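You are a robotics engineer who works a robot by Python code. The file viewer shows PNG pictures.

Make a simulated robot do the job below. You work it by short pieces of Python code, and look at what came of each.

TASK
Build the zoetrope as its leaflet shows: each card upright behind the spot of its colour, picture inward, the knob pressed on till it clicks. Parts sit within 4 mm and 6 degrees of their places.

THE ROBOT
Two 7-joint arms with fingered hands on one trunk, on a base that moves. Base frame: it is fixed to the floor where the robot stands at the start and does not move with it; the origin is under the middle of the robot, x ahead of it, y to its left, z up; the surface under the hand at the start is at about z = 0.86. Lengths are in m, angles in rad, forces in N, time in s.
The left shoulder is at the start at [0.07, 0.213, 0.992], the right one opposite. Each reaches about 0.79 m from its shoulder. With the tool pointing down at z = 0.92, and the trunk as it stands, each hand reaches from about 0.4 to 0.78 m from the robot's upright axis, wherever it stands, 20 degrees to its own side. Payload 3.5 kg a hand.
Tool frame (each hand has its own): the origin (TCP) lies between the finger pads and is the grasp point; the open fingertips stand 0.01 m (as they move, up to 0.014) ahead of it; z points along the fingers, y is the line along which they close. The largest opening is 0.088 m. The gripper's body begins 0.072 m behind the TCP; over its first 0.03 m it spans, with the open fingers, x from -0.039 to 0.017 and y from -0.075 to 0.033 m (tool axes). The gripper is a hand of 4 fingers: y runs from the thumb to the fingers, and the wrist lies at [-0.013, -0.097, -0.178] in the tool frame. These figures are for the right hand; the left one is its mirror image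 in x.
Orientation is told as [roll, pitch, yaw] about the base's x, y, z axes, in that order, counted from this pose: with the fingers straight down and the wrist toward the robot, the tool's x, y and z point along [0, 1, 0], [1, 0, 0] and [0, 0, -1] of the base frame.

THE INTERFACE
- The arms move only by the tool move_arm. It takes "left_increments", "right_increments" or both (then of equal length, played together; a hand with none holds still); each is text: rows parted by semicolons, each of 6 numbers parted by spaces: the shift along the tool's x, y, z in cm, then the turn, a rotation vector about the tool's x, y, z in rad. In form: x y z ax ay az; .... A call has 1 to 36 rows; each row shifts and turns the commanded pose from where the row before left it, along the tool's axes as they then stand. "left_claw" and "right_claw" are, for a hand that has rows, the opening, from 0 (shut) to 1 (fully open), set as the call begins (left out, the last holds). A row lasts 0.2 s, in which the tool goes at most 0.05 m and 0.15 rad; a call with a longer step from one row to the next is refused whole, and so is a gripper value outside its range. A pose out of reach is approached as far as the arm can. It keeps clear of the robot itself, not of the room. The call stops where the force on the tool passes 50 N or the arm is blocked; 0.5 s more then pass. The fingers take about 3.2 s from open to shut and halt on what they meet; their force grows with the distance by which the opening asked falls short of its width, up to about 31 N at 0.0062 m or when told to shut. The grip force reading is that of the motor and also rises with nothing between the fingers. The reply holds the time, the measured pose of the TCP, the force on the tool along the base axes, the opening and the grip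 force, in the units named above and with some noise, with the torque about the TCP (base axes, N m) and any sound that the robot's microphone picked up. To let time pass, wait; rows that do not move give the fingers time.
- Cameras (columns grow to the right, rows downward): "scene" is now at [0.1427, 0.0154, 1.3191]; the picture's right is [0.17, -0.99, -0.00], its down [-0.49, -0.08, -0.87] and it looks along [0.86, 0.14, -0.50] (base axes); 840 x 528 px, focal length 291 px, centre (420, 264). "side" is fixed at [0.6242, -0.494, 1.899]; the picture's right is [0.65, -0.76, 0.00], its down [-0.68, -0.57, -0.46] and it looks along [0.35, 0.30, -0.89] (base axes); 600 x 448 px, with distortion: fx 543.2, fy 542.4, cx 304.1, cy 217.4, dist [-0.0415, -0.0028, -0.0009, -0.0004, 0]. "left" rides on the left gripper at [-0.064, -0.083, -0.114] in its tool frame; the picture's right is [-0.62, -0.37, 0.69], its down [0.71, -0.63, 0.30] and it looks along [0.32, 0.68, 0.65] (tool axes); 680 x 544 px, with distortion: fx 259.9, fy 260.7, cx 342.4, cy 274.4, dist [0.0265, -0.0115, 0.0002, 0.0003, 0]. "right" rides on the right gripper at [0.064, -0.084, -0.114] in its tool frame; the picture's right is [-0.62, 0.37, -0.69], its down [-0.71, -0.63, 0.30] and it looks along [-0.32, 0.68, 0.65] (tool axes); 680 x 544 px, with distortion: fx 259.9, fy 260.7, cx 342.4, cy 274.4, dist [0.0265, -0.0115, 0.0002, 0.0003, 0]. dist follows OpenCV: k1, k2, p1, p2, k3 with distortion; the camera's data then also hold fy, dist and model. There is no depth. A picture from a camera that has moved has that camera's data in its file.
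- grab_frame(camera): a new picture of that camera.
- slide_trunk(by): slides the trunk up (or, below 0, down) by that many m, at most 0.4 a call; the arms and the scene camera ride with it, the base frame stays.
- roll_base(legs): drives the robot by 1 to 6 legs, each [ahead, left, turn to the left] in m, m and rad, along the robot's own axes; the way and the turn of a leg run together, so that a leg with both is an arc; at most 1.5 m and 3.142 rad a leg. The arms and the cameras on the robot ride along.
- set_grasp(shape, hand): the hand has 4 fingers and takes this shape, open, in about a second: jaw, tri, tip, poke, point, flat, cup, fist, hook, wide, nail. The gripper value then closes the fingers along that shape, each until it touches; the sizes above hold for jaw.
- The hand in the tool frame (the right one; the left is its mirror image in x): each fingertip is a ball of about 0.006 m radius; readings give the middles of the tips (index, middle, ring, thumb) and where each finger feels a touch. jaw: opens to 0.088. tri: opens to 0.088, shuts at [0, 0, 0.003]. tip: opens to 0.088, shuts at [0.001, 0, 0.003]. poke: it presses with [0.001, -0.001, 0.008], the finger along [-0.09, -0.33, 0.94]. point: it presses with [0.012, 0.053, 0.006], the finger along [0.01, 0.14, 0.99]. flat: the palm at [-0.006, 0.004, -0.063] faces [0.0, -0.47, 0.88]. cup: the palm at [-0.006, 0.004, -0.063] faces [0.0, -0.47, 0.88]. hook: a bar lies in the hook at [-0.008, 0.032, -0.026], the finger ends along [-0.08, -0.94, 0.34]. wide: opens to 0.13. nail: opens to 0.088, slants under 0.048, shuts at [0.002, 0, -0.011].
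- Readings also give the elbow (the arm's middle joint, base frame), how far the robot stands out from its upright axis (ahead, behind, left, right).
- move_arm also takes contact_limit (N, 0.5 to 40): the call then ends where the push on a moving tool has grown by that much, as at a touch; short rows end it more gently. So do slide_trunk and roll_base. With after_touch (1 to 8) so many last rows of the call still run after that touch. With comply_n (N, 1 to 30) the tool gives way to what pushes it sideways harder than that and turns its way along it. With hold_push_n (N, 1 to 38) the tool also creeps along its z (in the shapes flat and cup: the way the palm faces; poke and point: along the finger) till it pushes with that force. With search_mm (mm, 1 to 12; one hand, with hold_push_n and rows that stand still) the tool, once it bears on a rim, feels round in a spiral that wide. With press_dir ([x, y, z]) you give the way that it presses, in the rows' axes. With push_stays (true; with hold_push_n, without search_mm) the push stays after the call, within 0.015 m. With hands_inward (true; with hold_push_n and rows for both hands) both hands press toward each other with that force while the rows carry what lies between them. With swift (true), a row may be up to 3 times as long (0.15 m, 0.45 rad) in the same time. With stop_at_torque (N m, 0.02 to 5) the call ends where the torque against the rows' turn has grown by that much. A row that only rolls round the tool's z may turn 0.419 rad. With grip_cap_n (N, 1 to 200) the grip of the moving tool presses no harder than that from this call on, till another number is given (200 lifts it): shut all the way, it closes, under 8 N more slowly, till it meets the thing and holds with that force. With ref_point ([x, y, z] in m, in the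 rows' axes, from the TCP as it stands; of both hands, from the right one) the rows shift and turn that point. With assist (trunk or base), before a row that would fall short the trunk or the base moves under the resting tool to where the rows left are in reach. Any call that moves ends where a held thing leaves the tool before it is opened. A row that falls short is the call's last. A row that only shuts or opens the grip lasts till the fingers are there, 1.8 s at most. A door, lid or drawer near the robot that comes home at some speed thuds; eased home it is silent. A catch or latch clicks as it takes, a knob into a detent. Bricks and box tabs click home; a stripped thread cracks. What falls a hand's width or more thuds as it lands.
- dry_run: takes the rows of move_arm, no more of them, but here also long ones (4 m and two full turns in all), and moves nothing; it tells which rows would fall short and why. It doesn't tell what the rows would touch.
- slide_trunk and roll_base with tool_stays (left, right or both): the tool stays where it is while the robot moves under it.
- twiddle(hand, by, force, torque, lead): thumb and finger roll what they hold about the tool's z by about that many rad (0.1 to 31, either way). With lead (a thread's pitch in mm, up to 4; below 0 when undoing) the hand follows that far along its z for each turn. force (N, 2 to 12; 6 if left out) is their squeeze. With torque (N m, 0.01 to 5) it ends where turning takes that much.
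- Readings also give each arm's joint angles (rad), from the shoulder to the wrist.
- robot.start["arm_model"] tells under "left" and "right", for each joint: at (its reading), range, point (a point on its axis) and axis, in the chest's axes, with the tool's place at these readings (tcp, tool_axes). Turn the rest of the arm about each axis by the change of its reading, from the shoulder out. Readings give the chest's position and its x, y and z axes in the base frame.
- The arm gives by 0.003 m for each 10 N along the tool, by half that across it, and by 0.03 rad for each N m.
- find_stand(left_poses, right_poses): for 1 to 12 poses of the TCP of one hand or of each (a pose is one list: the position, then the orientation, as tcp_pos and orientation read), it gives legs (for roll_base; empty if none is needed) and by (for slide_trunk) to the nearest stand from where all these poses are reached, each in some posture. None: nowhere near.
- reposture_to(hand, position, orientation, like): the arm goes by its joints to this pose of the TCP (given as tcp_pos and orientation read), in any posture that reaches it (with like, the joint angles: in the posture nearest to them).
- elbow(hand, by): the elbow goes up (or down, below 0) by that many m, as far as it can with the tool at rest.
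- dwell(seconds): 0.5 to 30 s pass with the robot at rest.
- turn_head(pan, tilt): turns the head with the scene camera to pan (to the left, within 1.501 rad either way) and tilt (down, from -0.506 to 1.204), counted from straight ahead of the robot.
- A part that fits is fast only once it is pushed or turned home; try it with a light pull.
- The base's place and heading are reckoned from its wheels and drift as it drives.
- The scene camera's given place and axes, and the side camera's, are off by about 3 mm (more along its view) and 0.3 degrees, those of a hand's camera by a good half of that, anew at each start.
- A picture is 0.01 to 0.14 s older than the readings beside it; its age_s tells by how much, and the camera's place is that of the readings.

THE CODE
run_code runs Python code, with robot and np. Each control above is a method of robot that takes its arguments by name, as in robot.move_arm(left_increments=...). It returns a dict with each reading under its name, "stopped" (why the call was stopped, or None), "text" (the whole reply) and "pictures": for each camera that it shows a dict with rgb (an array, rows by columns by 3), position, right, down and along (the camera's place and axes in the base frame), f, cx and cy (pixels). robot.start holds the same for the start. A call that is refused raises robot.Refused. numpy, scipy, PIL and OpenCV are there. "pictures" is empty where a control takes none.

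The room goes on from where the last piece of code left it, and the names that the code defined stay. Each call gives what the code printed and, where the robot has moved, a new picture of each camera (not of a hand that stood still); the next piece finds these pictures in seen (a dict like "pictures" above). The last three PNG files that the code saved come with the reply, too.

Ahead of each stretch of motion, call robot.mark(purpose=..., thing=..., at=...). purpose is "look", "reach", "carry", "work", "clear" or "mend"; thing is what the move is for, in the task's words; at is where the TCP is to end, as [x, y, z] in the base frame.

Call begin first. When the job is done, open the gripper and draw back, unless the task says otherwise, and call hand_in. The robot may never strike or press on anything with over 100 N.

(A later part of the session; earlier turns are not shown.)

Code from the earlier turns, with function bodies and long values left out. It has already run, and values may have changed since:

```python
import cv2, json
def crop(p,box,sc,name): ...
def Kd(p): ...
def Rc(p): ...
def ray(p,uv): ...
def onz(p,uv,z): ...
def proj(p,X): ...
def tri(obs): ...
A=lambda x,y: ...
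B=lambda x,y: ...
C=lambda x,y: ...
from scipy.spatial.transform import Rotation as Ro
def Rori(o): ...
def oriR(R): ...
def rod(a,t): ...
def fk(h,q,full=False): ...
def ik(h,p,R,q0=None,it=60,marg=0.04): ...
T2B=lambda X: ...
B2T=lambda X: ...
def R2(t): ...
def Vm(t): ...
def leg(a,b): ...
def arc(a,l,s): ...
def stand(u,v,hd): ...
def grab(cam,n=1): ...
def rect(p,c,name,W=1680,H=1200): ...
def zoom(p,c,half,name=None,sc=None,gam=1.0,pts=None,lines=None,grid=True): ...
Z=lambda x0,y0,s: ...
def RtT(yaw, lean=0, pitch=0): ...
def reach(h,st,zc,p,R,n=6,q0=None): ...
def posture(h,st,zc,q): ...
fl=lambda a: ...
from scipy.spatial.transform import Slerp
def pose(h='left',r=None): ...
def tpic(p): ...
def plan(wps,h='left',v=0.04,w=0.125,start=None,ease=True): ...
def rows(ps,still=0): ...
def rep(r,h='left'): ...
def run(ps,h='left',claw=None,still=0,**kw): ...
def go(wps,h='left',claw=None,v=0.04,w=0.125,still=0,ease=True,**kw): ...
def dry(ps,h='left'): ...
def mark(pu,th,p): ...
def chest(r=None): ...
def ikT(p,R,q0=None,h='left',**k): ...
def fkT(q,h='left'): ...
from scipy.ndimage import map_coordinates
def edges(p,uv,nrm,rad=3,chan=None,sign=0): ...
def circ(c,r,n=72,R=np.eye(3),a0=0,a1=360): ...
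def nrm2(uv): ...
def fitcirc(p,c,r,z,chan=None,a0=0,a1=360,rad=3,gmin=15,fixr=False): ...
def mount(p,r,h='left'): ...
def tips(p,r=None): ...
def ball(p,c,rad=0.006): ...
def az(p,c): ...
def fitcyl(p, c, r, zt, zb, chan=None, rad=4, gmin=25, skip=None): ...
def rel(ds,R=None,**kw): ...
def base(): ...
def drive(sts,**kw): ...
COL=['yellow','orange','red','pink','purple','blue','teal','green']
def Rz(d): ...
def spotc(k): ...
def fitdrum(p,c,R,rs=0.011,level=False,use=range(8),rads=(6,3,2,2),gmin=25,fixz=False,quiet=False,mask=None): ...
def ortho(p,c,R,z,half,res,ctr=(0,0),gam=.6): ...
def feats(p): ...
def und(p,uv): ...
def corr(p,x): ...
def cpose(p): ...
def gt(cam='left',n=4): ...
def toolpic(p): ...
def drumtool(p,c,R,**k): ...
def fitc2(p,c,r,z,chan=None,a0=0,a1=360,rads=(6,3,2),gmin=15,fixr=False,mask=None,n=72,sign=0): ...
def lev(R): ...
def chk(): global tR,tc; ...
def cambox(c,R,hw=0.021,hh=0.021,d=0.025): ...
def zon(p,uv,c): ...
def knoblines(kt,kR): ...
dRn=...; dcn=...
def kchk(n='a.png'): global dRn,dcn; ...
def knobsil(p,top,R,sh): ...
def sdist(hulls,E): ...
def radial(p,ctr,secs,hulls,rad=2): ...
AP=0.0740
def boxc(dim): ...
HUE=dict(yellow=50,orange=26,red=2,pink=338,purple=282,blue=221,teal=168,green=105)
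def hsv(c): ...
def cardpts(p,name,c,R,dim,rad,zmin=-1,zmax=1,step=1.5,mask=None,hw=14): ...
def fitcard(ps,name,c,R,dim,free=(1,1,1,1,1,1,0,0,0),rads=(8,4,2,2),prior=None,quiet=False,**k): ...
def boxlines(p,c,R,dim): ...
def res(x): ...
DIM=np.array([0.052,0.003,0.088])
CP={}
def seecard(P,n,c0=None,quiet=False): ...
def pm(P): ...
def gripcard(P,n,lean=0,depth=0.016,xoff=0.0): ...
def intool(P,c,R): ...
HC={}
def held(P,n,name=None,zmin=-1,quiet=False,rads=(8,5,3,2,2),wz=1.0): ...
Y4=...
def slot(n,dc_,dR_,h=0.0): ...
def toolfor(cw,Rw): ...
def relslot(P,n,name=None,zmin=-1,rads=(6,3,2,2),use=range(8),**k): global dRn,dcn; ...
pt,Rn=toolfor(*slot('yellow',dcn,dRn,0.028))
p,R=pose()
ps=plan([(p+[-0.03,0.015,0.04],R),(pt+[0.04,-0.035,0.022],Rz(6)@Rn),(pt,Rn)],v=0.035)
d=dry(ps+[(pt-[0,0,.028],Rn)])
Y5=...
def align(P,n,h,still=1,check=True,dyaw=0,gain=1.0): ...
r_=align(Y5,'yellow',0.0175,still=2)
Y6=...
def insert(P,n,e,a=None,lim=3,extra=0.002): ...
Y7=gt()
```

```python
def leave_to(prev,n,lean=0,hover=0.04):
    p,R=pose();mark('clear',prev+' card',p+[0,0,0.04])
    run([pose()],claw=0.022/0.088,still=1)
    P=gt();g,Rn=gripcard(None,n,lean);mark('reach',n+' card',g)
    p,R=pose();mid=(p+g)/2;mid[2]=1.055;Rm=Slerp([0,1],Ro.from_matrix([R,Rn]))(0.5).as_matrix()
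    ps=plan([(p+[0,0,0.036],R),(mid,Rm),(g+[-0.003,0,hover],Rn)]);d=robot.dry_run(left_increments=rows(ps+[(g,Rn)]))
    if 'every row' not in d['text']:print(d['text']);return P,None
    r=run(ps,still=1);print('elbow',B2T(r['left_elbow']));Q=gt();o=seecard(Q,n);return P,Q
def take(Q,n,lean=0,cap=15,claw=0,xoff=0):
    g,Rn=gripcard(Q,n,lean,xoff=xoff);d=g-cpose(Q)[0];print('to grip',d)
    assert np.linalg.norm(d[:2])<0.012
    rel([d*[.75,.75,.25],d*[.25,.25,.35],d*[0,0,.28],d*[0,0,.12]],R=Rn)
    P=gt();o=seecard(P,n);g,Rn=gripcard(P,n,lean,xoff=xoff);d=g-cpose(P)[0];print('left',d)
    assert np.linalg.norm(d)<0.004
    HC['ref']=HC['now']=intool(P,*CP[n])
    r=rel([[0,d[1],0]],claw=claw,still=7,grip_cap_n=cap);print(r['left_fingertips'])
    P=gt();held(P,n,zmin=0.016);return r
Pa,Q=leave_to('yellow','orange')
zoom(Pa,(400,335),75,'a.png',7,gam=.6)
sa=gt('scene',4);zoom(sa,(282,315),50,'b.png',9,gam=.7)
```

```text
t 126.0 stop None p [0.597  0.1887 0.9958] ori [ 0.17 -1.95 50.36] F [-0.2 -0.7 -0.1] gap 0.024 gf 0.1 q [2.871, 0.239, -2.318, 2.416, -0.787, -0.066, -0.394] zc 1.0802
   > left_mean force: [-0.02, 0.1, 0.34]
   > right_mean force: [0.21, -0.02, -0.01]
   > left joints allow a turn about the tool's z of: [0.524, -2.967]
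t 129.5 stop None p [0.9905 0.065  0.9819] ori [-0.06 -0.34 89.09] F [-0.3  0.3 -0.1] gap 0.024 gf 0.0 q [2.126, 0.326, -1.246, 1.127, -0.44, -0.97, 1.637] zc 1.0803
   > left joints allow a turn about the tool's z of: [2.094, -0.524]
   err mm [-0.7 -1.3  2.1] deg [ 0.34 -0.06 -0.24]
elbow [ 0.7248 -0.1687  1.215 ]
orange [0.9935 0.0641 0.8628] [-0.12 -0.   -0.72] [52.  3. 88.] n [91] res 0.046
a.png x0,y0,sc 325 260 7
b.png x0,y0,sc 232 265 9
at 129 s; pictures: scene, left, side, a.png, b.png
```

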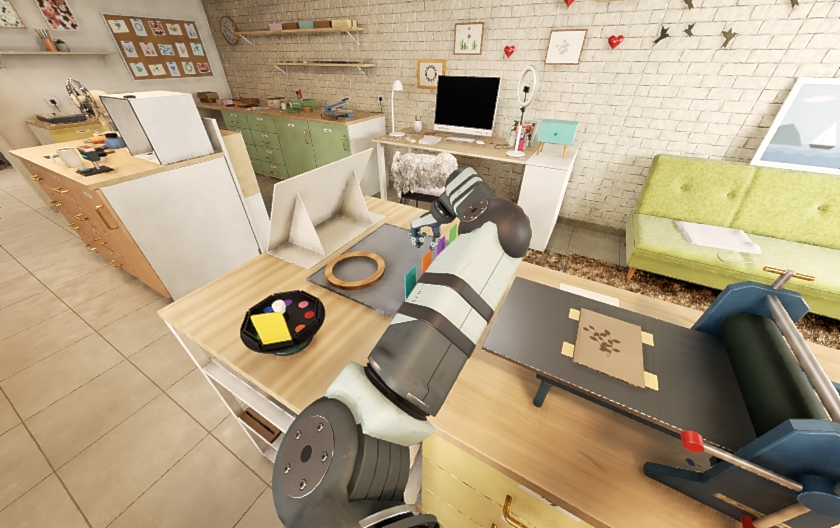

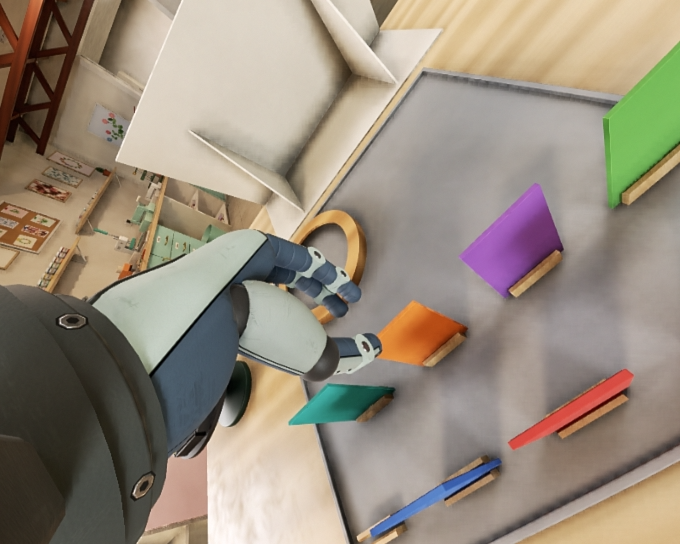

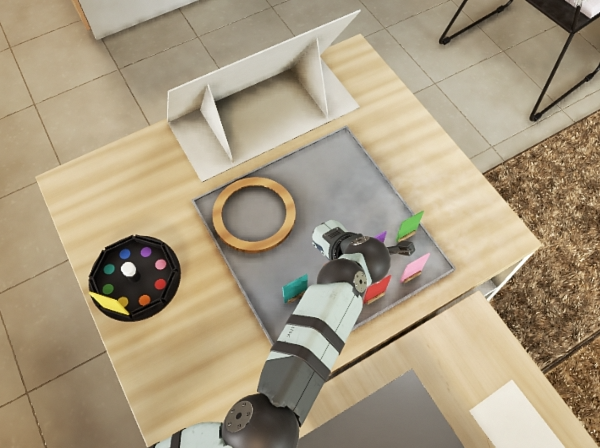

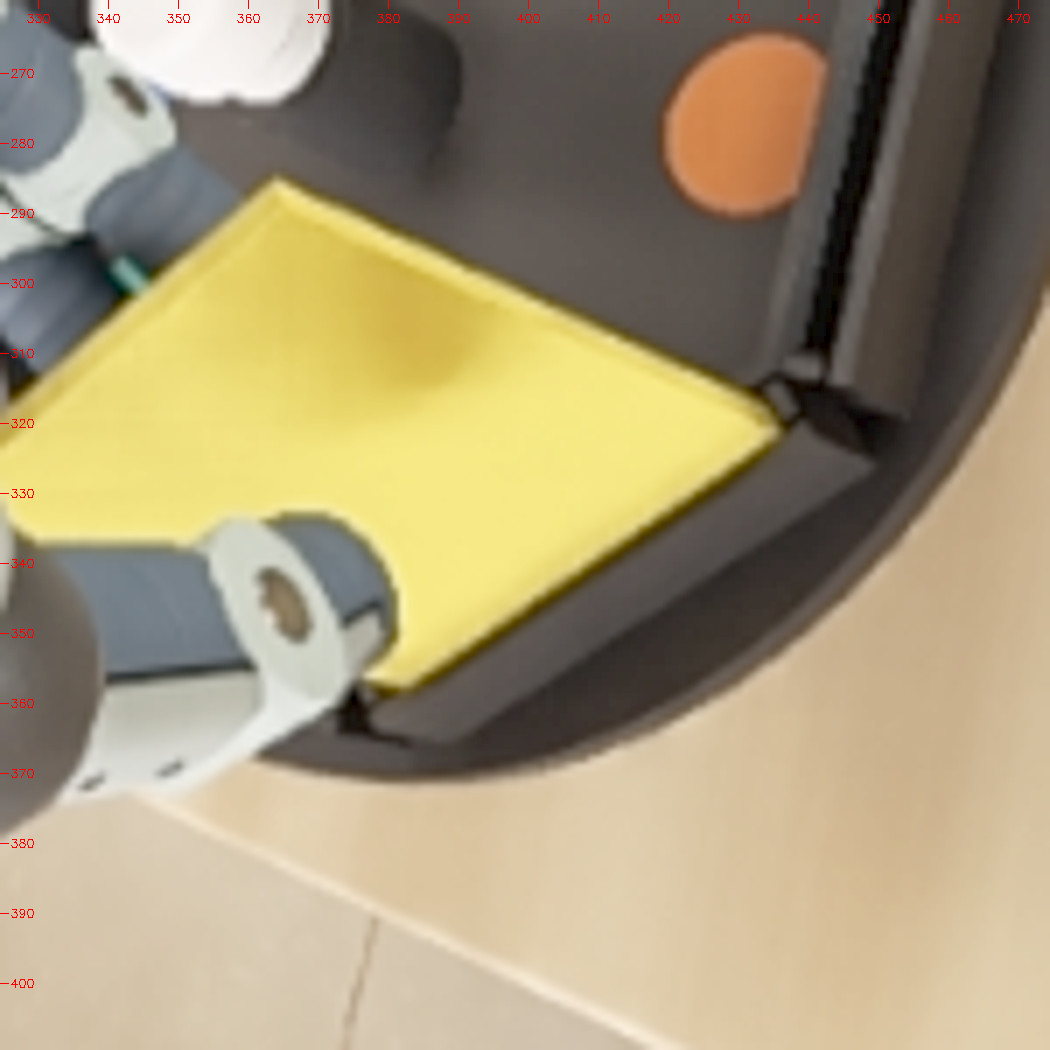

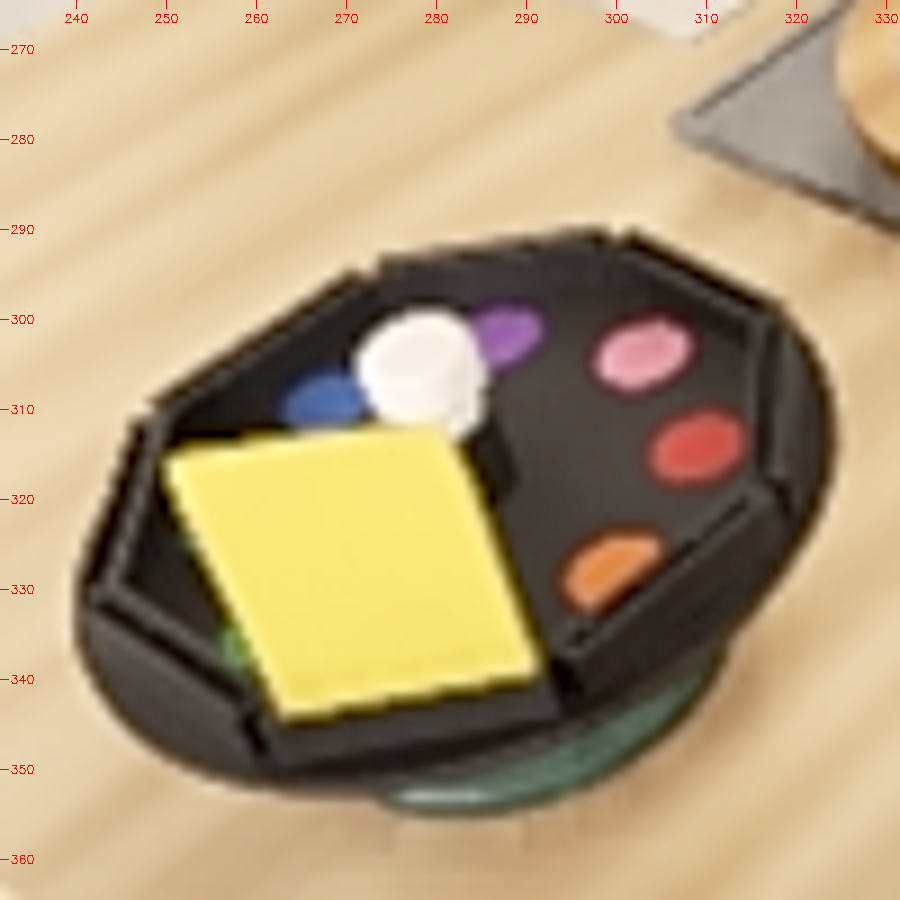

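```python
def carry(n,row,h=0.028,dx=0.003,via=None):
    cw,Rw=slot(n,dcn,lev(dRn)@dRn,h);mark('carry',n+' card',cw+[0,0,0.074-h])
    HC['now']=HC['ref'];pt,Rn=toolfor(cw+Rw@[dx,0,0],Rw);p,R=pose();sl=Slerp([0,1],Ro.from_matrix([R,Rn]))
    w=[(p+[0,0,0.03],R)]
    if row==1:w+=[(p+[-0.035,0.04,0.085],sl(.1).as_matrix())]
    else:w+=[(p+[-0.012,0.008,0.085],R),(p+[-0.06,0.04,0.115],sl(.1).as_matrix())]
    if via is not None:w=via(p,R,sl)
    w+=[(pt+Rw@[0.012,-0.03,0.018],sl(.92).as_matrix()),(pt,Rn)]
    ps=[(p,R),(p+[0,0,.006],R)];ps+=plan(w,v=0.038,start=ps[-1])[1:]
    d=robot.dry_run(left_increments=rows(ps+[(pt-[0,0,h],Rn)]))
    if 'every row' not in d['text']:print(d['text']);return None
    r=run(ps,still=1);print('elbow',B2T(r['left_elbow']));return gt()
r=take(Q,'orange')
if r['left_grasp_force']>8:
    P=carry('orange',1)
    if P:e,a=relslot(P,'orange','a.png')
```

```text
to grip [ 0.0017 -0.0012 -0.0435]
t 130.8 stop None p [0.9929 0.0654 0.9363] ori [-0.34  0.17 89.04] F [-0.3 -0.3 -0.7] gap 0.024 gf 0.1 q [2.056, 0.339, -1.185, 1.159, -0.405, -0.89, 1.66] zc 1.0803
   > left joints allow a turn about the tool's z of: [2.269, -0.698]
   err mm [ 0.7  1.5 -2.1] deg [-0.18 -0.34 -0.24]
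orange [0.9932 0.0662 0.8625] [-0.5   0.   -0.53] [52.  3. 88.] n [93] res 0.097
left [-0.0001  0.0013  0.0001]
t 132.8 stop None p [0.9923 0.0663 0.9381] ori [-0.34  0.17 89.04] F [-0.7  0.3  0.7] gap 0.0 gf 14.7 q [2.054, 0.342, -1.187, 1.159, -0.405, -0.888, 1.658] zc 1.0803
   > left_mean force: [0.11, 0.15, 0.07]
   > left_touch: [[-0.0047, -0.0009, 0.0035], [0.0052, -0.0007, 0.0029], -, [-0.0001, -0.0032, 0.002]]
   > right_mean force: [0.12, 0.1, -0.22]
   > left joints allow a turn about the tool's z of: [2.094, -0.698]
   err mm [-0.7 -0.4  1.8] deg [0. 0. 0.]
[[-0.0052, 0.0022, 0.0032], [0.006, 0.0022, 0.0034], [0.0206, -0.0063, -0.0509], [-0.0001, -0.0085, 0.0017]]
held orange bottom [ 0.44  0.53 73.13] grip pt [ 0.48 -0.27  1.23] rot [-0.89 -0.37 -2.2 ] n 105
t 136.4 stop None p [0.6485 0.1634 1.0262] ori [ 0.29 -0.29 87.43] F [-1.2  0.3 -0.3] gap 0.0 gf 14.7 q [2.367, 0.068, -2.018, 2.346, -0.574, -0.304, 0.667] zc 1.0801
   > left_touch: [[-0.0082, -0.0019, 0.0028], [0.0072, -0.0021, 0.0026], -, [0.0, -0.0039, 0.0023]]
   > left joints allow a turn about the tool's z of: [1.571, -2.269]
   err mm [-0.5 -2.9 -0.5] deg [0.07 0.55 0.45]
elbow [ 0.6478 -0.2037  1.3015]
drum [0.6495 0.2406 0.9229] [  -0.1    -0.   -137.62] rs 0.01057 res 0.06 [5, 0, 40, 40, 40, 29, 5, 0]
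held orange bottom [-0.82 -8.88 71.21] grip pt [-1.18 -1.85 -0.35] rot [ 5.35  0.13 -3.38] n 188
card in slot frame mm [  2.95 -11.85  31.8 ] deg [-5.24  0.68  3.67]
a.png x0,y0,sc 325 260 7
at 136 s; pictures: scene, left, side, a.png
```

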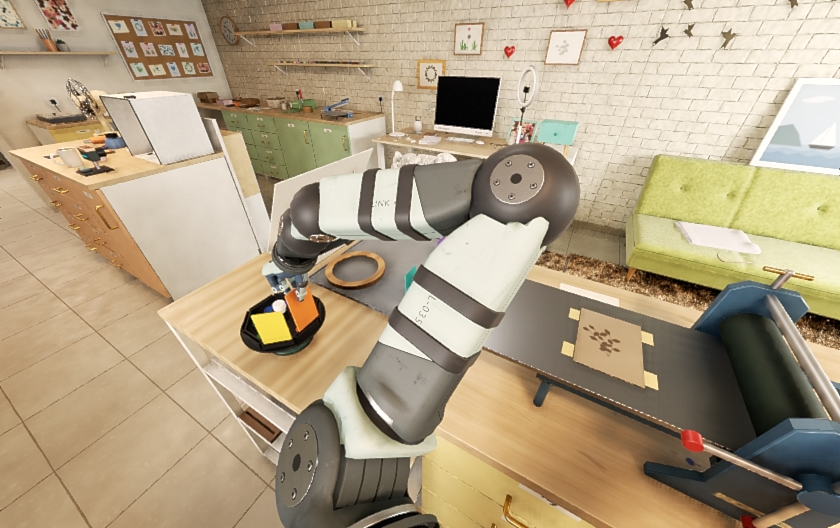

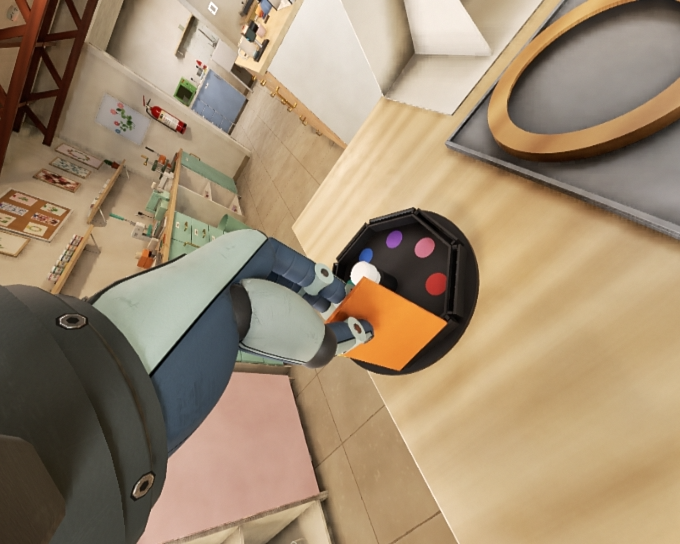

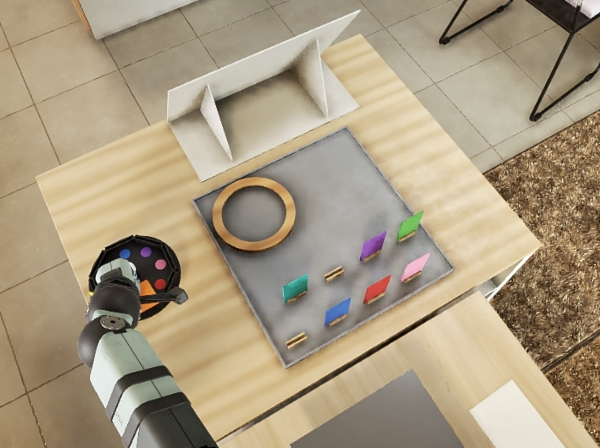

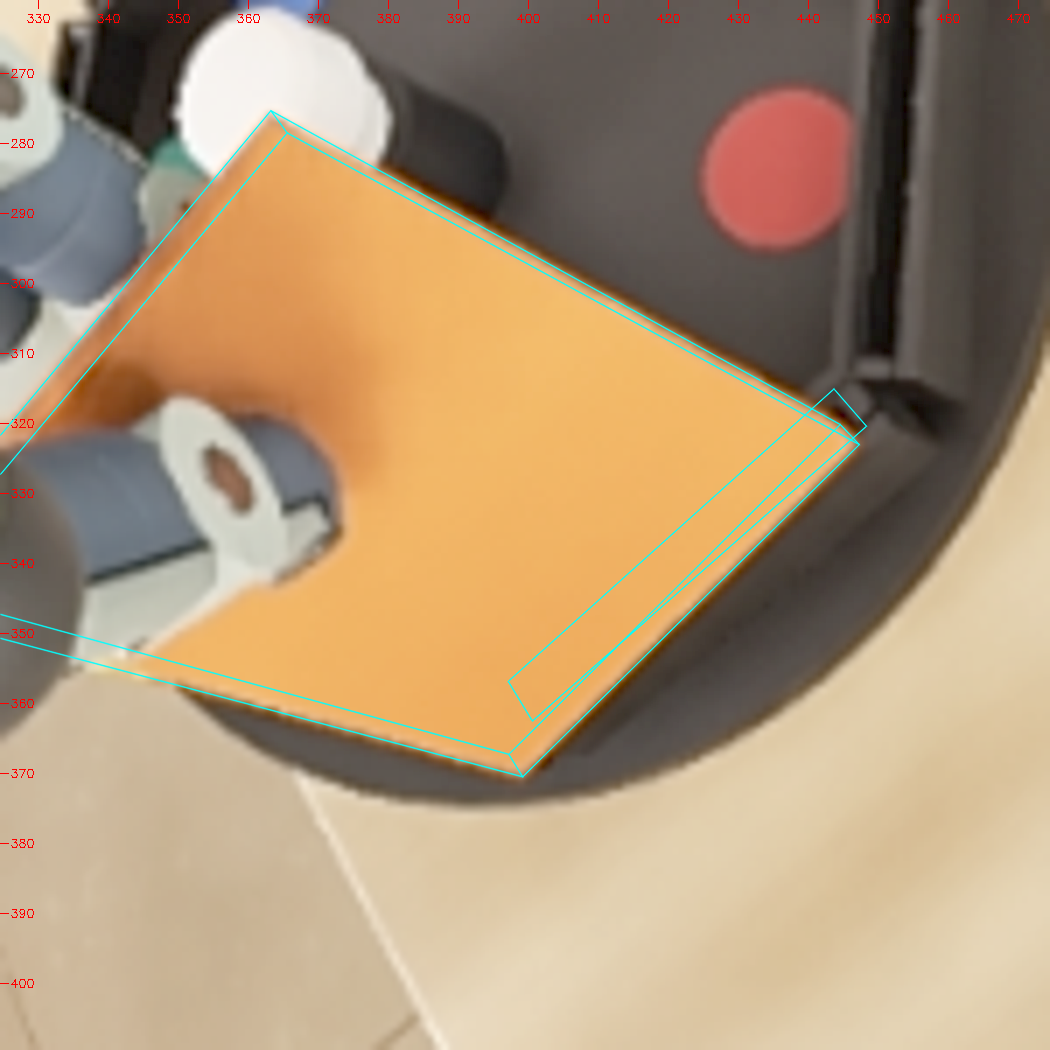

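```python
def aux(cam,c0,use,n=6,quiet=False):
    s=gt(cam,n);cs,Rs_=fitdrum(s,c0,dRn,level=True,fixz=True,use=use,rads=(3,2,1.5,1.5),quiet=quiet)
    s=dict(s);s['position']=s['position']+dcn-cs;return s
SC0=[0.6545,0.2492,0.924]
sx=aux('scene',SC0,[2,3,5,6])
t,Rt=cpose(P);c,R=HC['now']
for fr in ((1,1,1,1,1,1,0,0,0),(1,1,1,1,1,1,1,0,1)):
    o=fitcard([P,sx],'orange',t+Rt@c,Rt@R,DIM,fr,rads=(3,2,2));sc_,sR=slot('orange',dcn,dRn);print(sR.T@(o[0]-sc_)*1e3,np.degrees(Ro.from_matrix(sR.T@o[1]).as_rotvec()),Rt.T@(o[0]+o[1]@[0,0,o[2][2]-0.016]-t)*1e3)
o2=fitcard([P],'orange',t+Rt@c,Rt@R,DIM,(1,1,1,1,1,1,0,0,1),rads=(3,2,2))
for PP in (Y4,Y5,Y6):
    t2,R2_=cpose(PP);fitcard([toolpic(PP)],'yellow',[0.001,-0.003,0.074],Ro.from_rotvec(np.radians([2.5,-1,18.5 if PP is Y4 else 8])).as_matrix()@HC['ref'][1],DIM,(1,1,1,1,1,1,0,0,1),rads=(4,3,2,2))
zoom(sx,(290,315),45,'a.png',11,gam=.7,lines=boxlines(sx,*o[:3])+boxlines(sx,*slot('yellow',dcn,dRn),DIM),pts=o[3][1][1][::2])
```

```text
drum [0.6572 0.2452 0.924 ] [  -0.1     0.   -140.49] rs 0.01509 res 0.274 [14, 0, 12, 10]
orange [0.6486 0.1547 0.9549] [-5.27  0.85  0.98] [52.  3. 88.] n [188, 51] res 0.095
[  2.9831 -11.8871  31.9213] [-5.1969  0.6836  3.6339] [-1.1323 -1.9363 -0.5673]
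orange [0.6462 0.1579 0.9476] [-5.44  0.79  0.96] [54.1584  3.     91.3517] n [189, 74] res 0.091
[ 0.4408 -8.8112 24.5943] [-5.3666  0.6242  3.6114] [1.4494 1.6349 3.4765]
orange [0.6487 0.1545 0.9554] [-5.48  0.73  0.87] [52.      3.     87.4911] n [188] res 0.07
yellow [ 0.0003 -0.0035  0.0742] [ 177.85    2.87 -161.58] [52.      3.     87.1182] n [155] res 0.06
yellow [ 0.0011 -0.0031  0.0736] [ 177.74    0.93 -172.14] [52.      3.     87.6214] n [156] res 0.071
yellow [ 0.0011 -0.0035  0.0731] [ 177.52    0.86 -172.01] [52.      3.     87.3016] n [162] res 0.051
a.png x0,y0,sc 245 270 11
at 136 s; pictures: a.png
```

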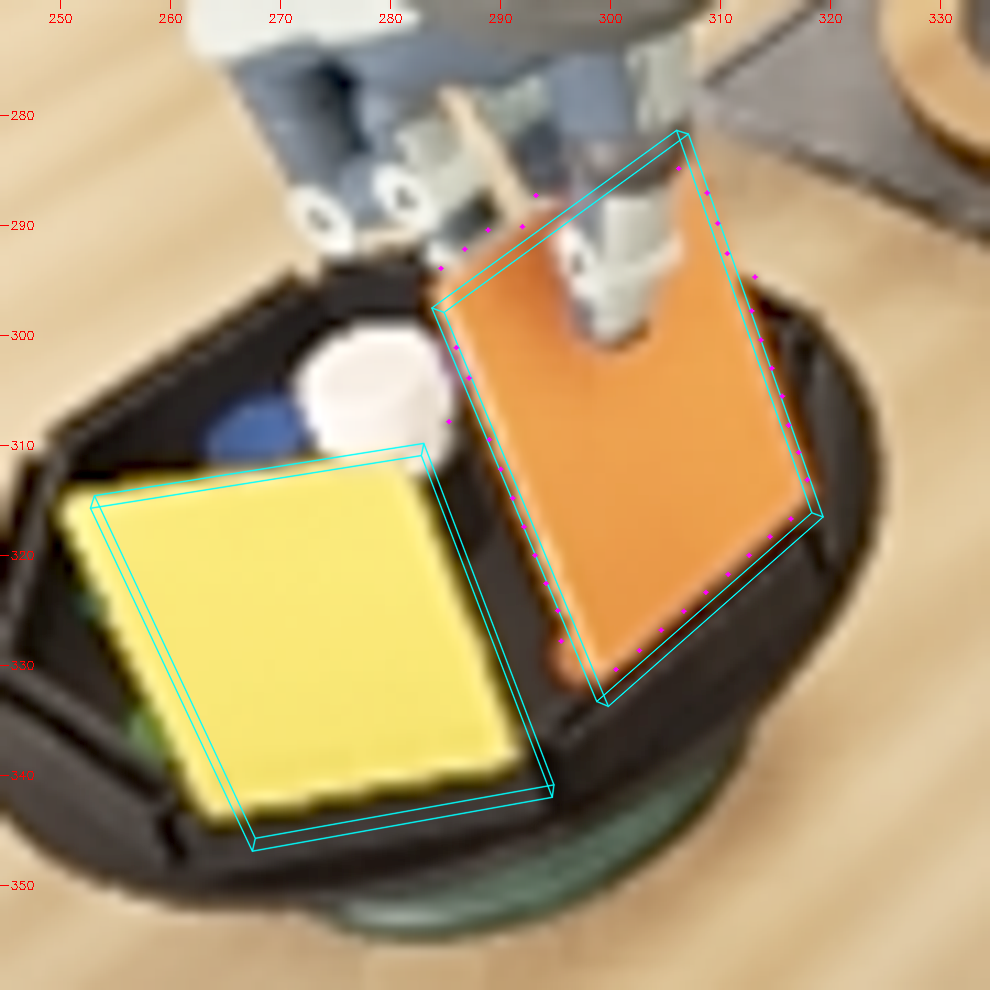

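```python
BI=np.array([0.0004,-0.0005,0.0])
def align(P,n,h,still=1):
    cw,Rw=slot(n,dcn,dRn,h);pt,Rn=toolfor(cw+Rw@BI,Rw);t,Rt=cpose(P)
    ps=plan([(pt,Rn)],start=(t,Rt),v=0.012,w=0.1)
    d=robot.dry_run(left_increments=rows(ps+[(pt-[0,0,h],Rn)]))
    if 'every row' not in d['text']:print(d['text']);return None
    return run(ps,still=still)
def seat(P,n):
    r_=align(P,n,0.0185,still=1)
    if not r_:return
    P=gt();e,a=relslot(P,n,'a.png')
    if abs(e[:2]-BI[:2]).max()<0.003 and abs(a).max()<2 and e[2]>0.0155:
        r=insert(P,n,e-BI,a*0.7,extra=0.0012);P=gt();e,a=relslot(P,n,'b.png',zmin=0.017)
    return P
P=seat(P,'orange')
```

```text
t 137.3 stop None p [0.6462 0.1674 1.0151] ori [-0.46 -5.1  83.71] F [ 0.2  0.3 -0.4] gap 0.0 gf 15.0 q [2.349, 0.073, -2.005, 2.433, -0.564, -0.122, 0.595] zc 1.0801
   > left_touch: [[-0.0081, -0.0006, 0.0035], [0.0042, -0.0019, 0.0029], -, [-0.0007, -0.0039, 0.0022]]
   > left joints allow a turn about the tool's z of: [1.745, -2.269]
   err mm [ 0.5 -0.9  1.9] deg [-0.43 -0.18  0.05]
drum [0.6486 0.24   0.9238] [   0.01   -0.2  -137.71] rs 0.01055 res 0.059 [0, 5, 40, 40, 40, 23, 6, 5]
held orange bottom [ -1.95 -10.6   67.6 ] grip pt [-2.8  -4.98 -4.08] rot [ 4.2   0.52 -4.14] n 192
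card in slot frame mm [ 1.9  -3.47 23.45] deg [0.69 0.36 0.92]
a.png x0,y0,sc 325 260 7
t 139.1 stop stopped in row 7 (left hand): the force on the tool changed by as much as was asked; the commanded pose now lies on the row's line, as far along as the tool got p [0.6454 0.1712 1.0064] ori [-0.69 -4.87 82.91] F [ 0.7 -0.4  0.7] gap 0.0 gf 14.9 q [2.37, 0.105, -1.995, 2.435, -0.565, -0.086, 0.572] zc 1.08
   > left_touch: [[-0.0085, -0.0009, 0.0029], [0.0048, -0.0016, 0.0031], -, [-0.0005, -0.004, 0.0015]]
   > left joints allow a turn about the tool's z of: [1.571, -2.443]
   > stopped in row 7 (left hand): the force on the tool changed by as much as was asked; the commanded pose now lies on the row's line, as far along as the tool got
   err mm [ 0.8  0.1 16. ] deg [ 0.24  0.02 -0.18]
drum [0.649  0.24   0.9247] [   1.21   -0.36 -136.96] rs 0.01055 res 0.066 [2, 2, 40, 40, 40, 21, 5, 0]
held orange bottom [ -0.89 -10.2   71.3 ] grip pt [-1.44 -1.45 -0.07] rot [ 6.71  0.36 -4.01] n 127
card in slot frame mm [-0.49  1.51 12.99] deg [-3.47  0.1  -0.74]
b.png x0,y0,sc 325 260 7
at 139 s; pictures: scene, left, side, a.png, b.png
```

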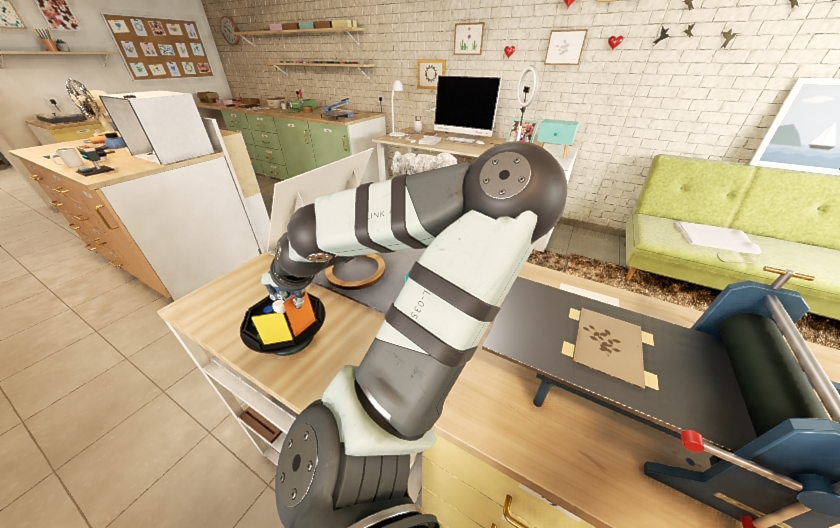

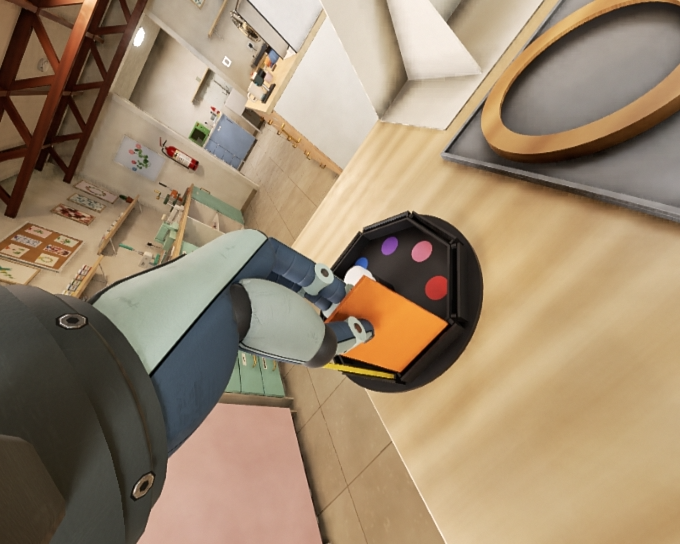

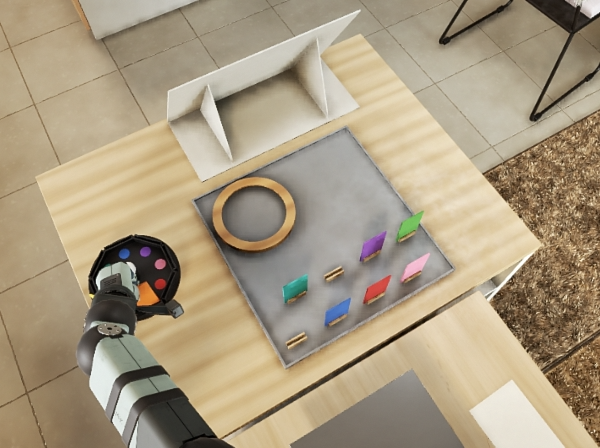

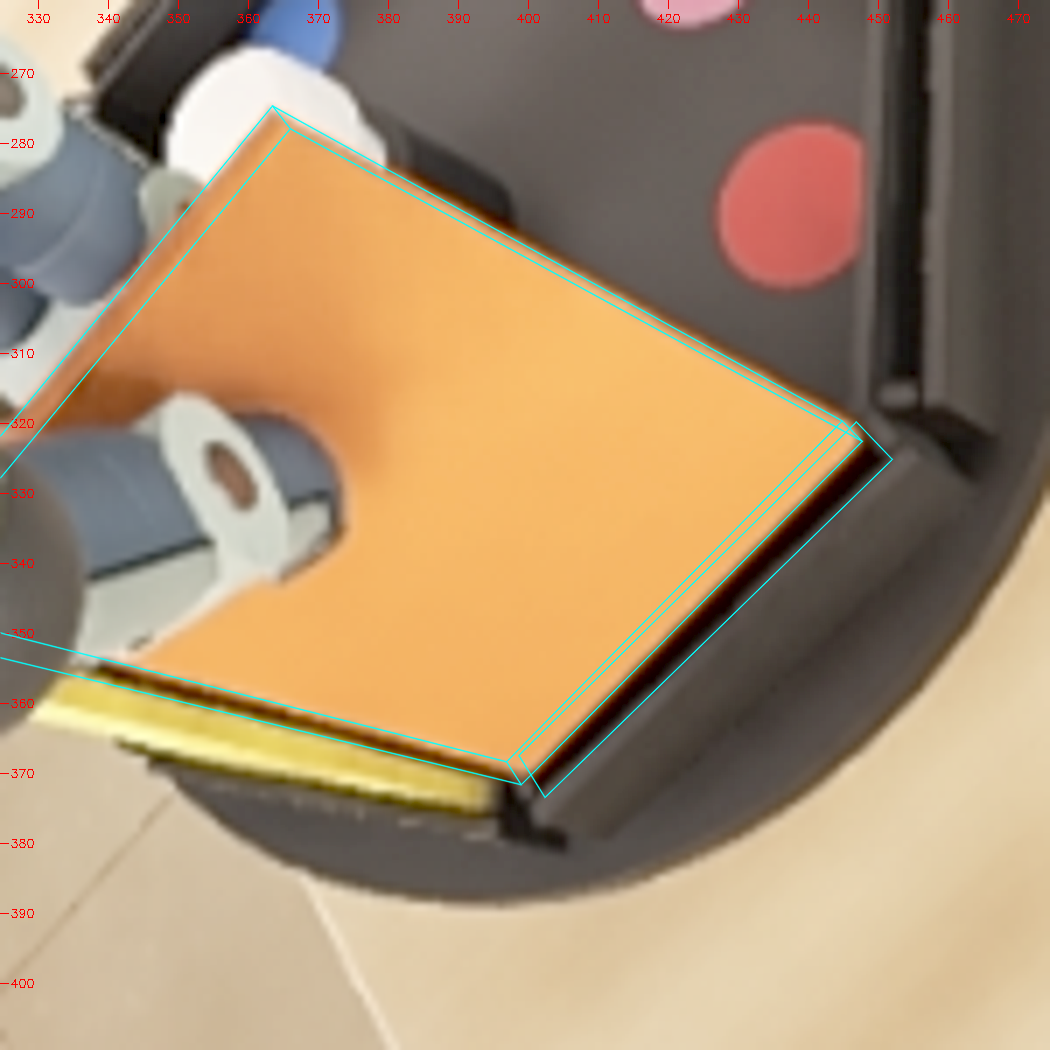

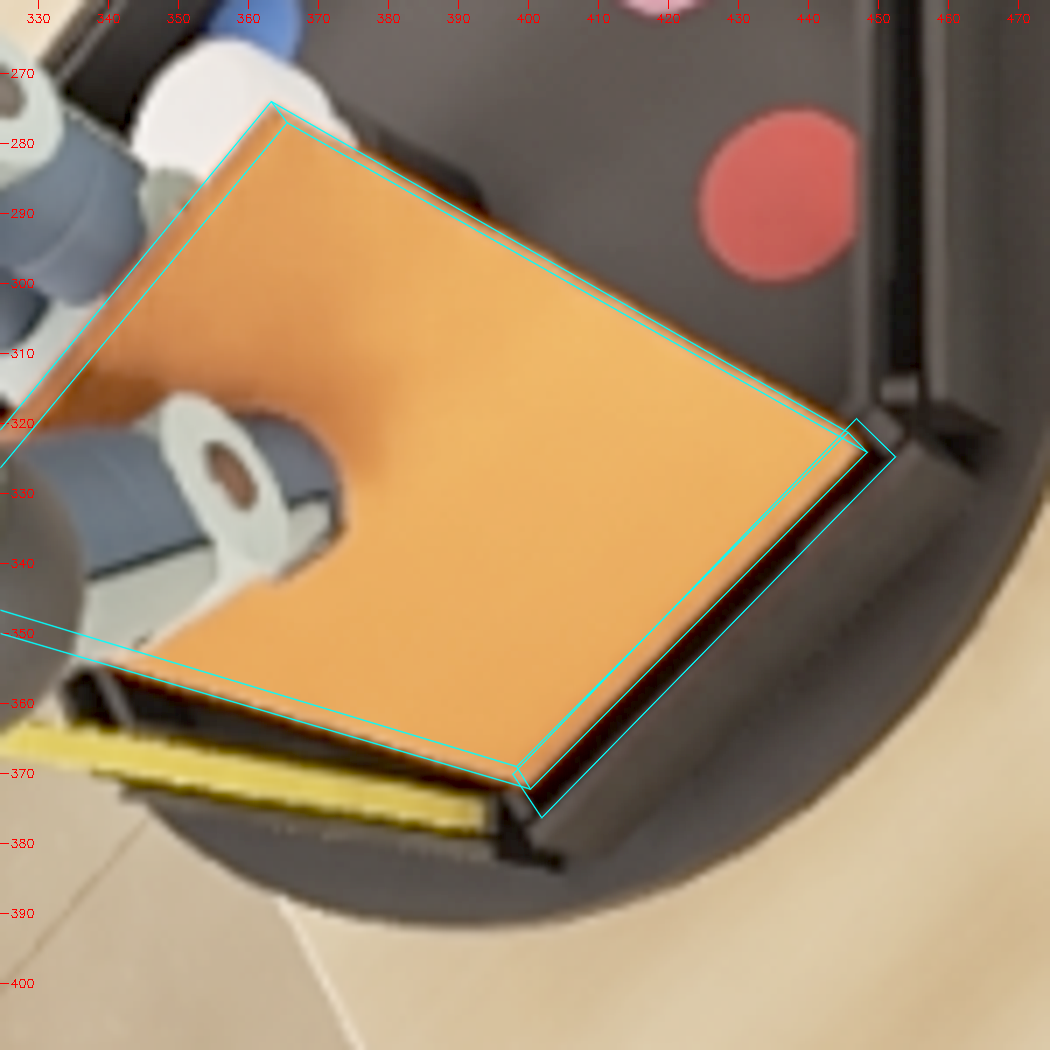

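```python
def cardpts(p,name,c,R,dim,rad,zmin=-1,zmax=1,step=1.5,mask=None,hw=14):
    Cn=boxc(dim);uv=proj(p,Cn@R.T+c);idx=cv2.convexHull(uv.astype(np.float32),returnPoints=False)[:,0]
    im=p['rgb'].astype(float);sm=lambda X:np.stack([map_coordinates(im[...,j],[X[:,1],X[:,0]],order=1,mode='nearest') for j in range(3)],1)
    L=[];E=[];N=[];U=boxc([1,1,1])
    def isc(cc):
        h=hsv(cc);dh=abs((h[:,0]-HUE[name]+180)%360-180);return (dh<(9 if name in('yellow','orange','red','pink') else hw))&(h[:,1]>dict(pink=.15,yellow=.5,orange=.55,red=.5).get(name,.3))&(h[:,2]>.15)
    for i,j in zip(idx,np.roll(idx,-1)):
        ln=np.linalg.norm(uv[i]-uv[j])
        if ln<8:continue
        t=np.linspace(2.5/ln,1-2.5/ln,max(3,int(ln/step)));l=U[i]+t[:,None]*(U[j]-U[i]);q=proj(p,(l*dim)@R.T+c);n=nrm2(q)
        if ((q-uv.mean(0))*n).sum()<0:n=-n
        ss=np.arange(-rad-3,rad+3.01,.25);X=(q[:,None]+n[:,None]*ss[None,:,None]).reshape(-1,2);pr=sm(X);ic=isc(pr).reshape(len(q),-1);pr=pr.reshape(len(q),-1,3)
        for k in range(len(q)):
            if not(zmin<=l[k,2]*dim[2]<=zmax):continue
            d=pr[k,:-8]-pr[k,8:];g=np.linalg.norm(d,axis=1);sg=ss[4:-4]
            cand=[m for m in range(6,len(g)-6) if g[m]>=g[m-1] and g[m]>g[m+1] and g[m]>22 and ic[k,m-4:m].all() and (not ic[k,m+8:m+13].all() or pr[k,m+10].max()<.45*pr[k,m-2].max())]
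            if not cand:continue
            gm=max(g[m] for m in cand);m=[m for m in cand if g[m]>.6*gm][0]
            gs=d@d[m]/g[m];w=np.clip(gs-.6*g[m],0,None)*(abs(sg-sg[m])<1.3);e=q[k]+n[k]*(w*sg).sum()/w.sum()
            if 3<e[0]<im.shape[1]-4 and 3<e[1]<im.shape[0]-4 and (mask is None or mask(e[None])[0]):L.append(l[k]);E.append(e);N.append(n[k])
    return np.array(L).reshape(-1,3),np.array(E).reshape(-1,2),np.array(N).reshape(-1,2)
e,a=relslot(P,'orange',rads=(3,2,2))
mark('mend','orange card',pose()[0]-[0,0,0.012])
sc_,sR=slot('orange',dcn,dRn)
r=rel([[0,0,0.002],sR@np.r_[(BI-e)[:2]+[0,0.0003],0]+[0,0,0.001]],still=1)
P=gt();e,a=relslot(P,'orange','a.png')
```

```text
drum [0.649  0.24   0.9247] [   1.21   -0.36 -136.96] rs 0.01055 res 0.066 [2, 2, 40, 40, 40, 21, 5, 0]
held orange bottom [-0.73 -9.81 71.22] grip pt [-1.44 -1.51 -0.2 ] rot [ 6.35  0.49 -4.17] n 190
card in slot frame mm [-0.62  1.91 13.09] deg [-3.11  0.2  -0.58]
t 140.0 stop None p [0.6459 0.1688 1.0098] ori [-0.69 -4.76 82.85] F [0.3 0.7 0.3] gap 0.0 gf 14.9 q [2.367, 0.093, -1.997, 2.435, -0.565, -0.098, 0.576] zc 1.0801
   > left_touch: [[-0.0085, -0.001, 0.0033], [0.0048, -0.002, 0.0032], -, [-0.0013, -0.0037, 0.0033]]
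   > left joints allow a turn about the tool's z of: [1.571, -2.443]
   err mm [-0.5 -0.2  0.4] deg [-0.11  0.01 -0.06]
drum [0.6492 0.242  0.9244] [   0.17   -0.42 -137.12] rs 0.01055 res 0.076 [0, 0, 40, 40, 40, 21, 10, 0]
held orange bottom [ -2.73 -10.66  71.36] grip pt [-1.33 -1.04  0.11] rot [ 7.46 -1.16 -4.14] n 194
card in slot frame mm [ 2.72 -2.64 15.05] deg [-3.19 -1.21 -0.57]
a.png x0,y0,sc 325 260 7
at 140 s; pictures: scene, side, a.png
```

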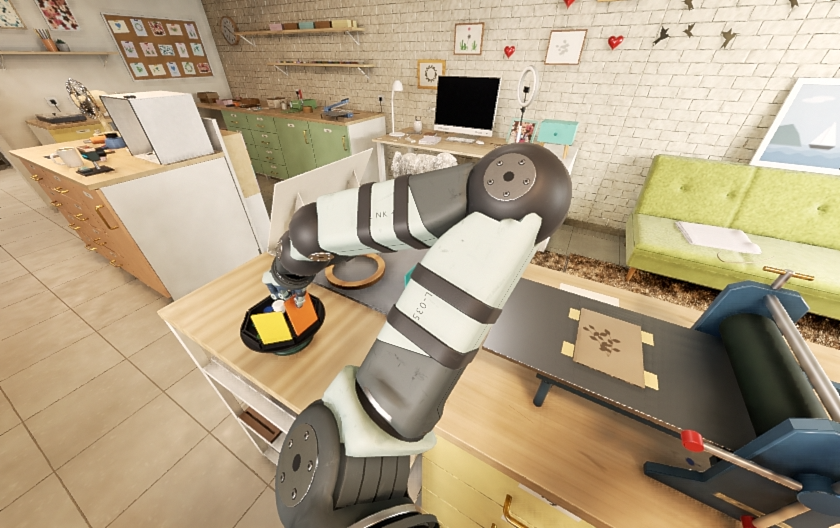

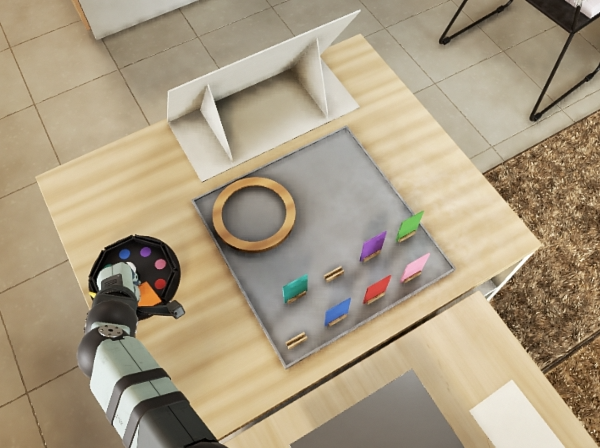

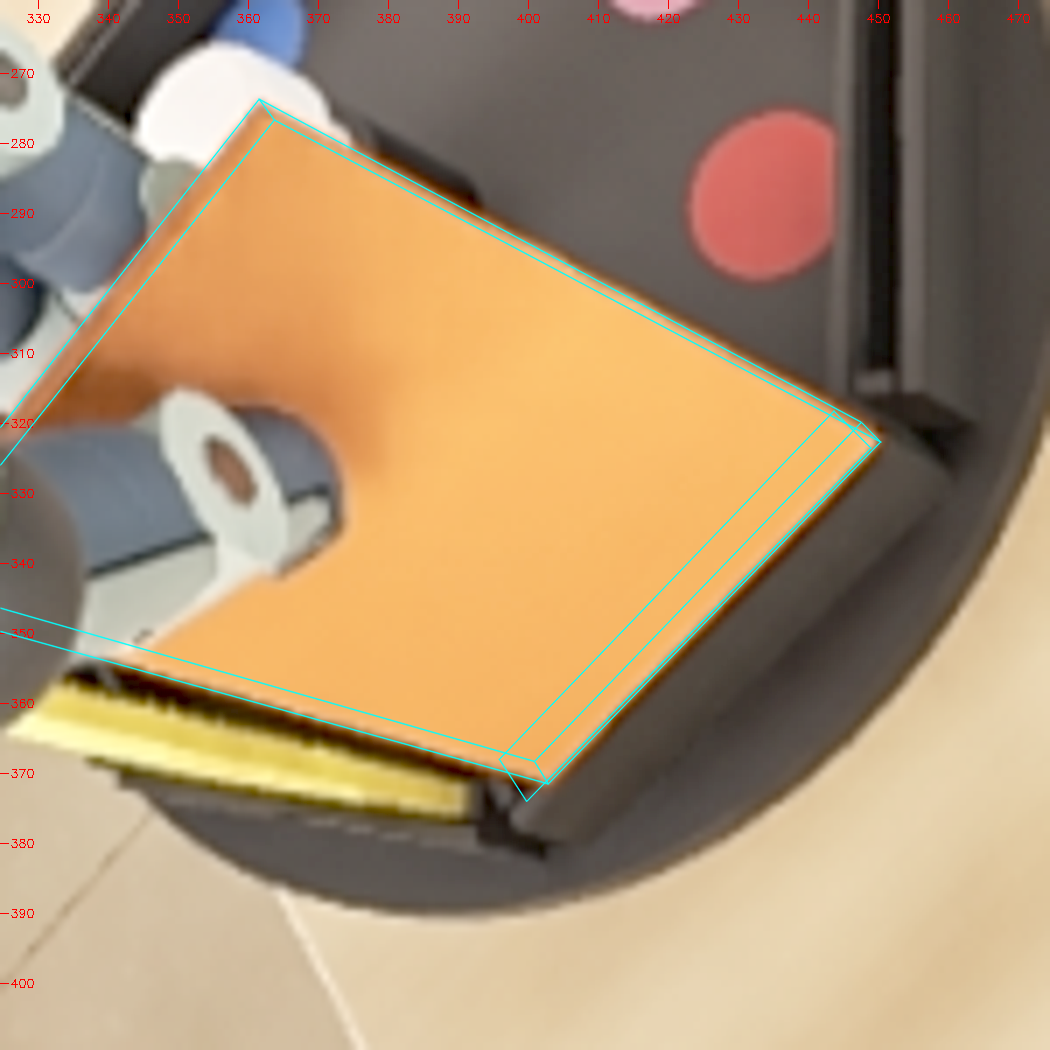

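```python
def seat(P,n,h=0.0175):
    zb=HC['now'][0][2]
    r_=align(P,n,h,still=1)
    if not r_:return P
    P=gt();e,a=relslot(P,n,'a.png')
    if abs(e[:2]-BI[:2]).max()<0.0025 and abs(a).max()<2 and e[2]>0.0145 and abs(HC['now'][0][2]-zb)<0.0012:
        r=insert(P,n,e-BI,a*0.7,extra=0.0012);P=gt();e,a=relslot(P,n,'b.png',zmin=0.017)
    else:print('not inserted')
    return P
P=seat(P,'orange',0.016)
```

```text
t 141.0 stop None p [0.6449 0.1675 1.0112] ori [ 0.63 -8.14 83.48] F [-0.8  1.2 -0.5] gap 0.0 gf 15.0 q [2.304, 0.063, -1.972, 2.468, -0.536, -0.058, 0.613] zc 1.0801
   > left_touch: [[-0.0088, 0.0011, 0.0027], [0.0071, -0.0009, 0.0034], -, [-0.0009, -0.0027, 0.0024]]
   > left joints allow a turn about the tool's z of: [1.92, -2.443]
   err mm [-0.2 -1.  -1.1] deg [ 0.22 -0.18  0.1 ]
drum [0.6506 0.2413 0.9228] [  -0.05   -0.26 -137.2 ] rs 0.01054 res 0.049 [0, 0, 40, 40, 40, 22, 0, 0]
held orange bottom [ -2.05 -11.69  71.25] grip pt [-1.29 -0.12  0.28] rot [ 9.02 -0.66 -3.41] n 195
card in slot frame mm [-0.15 -0.76 15.52] deg [-1.23  0.35 -0.43]
a.png x0,y0,sc 325 260 7
t 142.9 stop None p [0.6446 0.1674 0.9945] ori [ 0.57 -8.82 83.54] F [0.1 0.4 0.2] gap 0.0 gf 15.3 q [2.283, 0.089, -1.929, 2.498, -0.529, 0.019, 0.634] zc 1.0801
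   > left_touch: [[-0.0094, -0.0009, 0.0034], [0.0075, -0.0003, 0.0029], -, [-0.0008, -0.0041, 0.0036]]
   > left joints allow a turn about the tool's z of: [0.0, -2.443]
   err mm [-0.5  0.7  0. ] deg [-0.17  0.14 -0.25]
drum [0.648  0.2422 0.9225] [   0.04   -0.35 -137.56] rs 0.01054 res 0.075 [1, 0, 40, 40, 40, 21, 8, 0]
held orange bottom [ -3.24 -13.42  72.03] grip pt [-1.26  0.62  1.54] rot [11.04 -1.71 -2.1 ] n 129
card in slot frame mm [ 0.84 -1.63 -1.52] deg [-2.57 -0.57 -1.33]
b.png x0,y0,sc 325 260 7
at 143 s; pictures: scene, left, side, a.png, b.png
```

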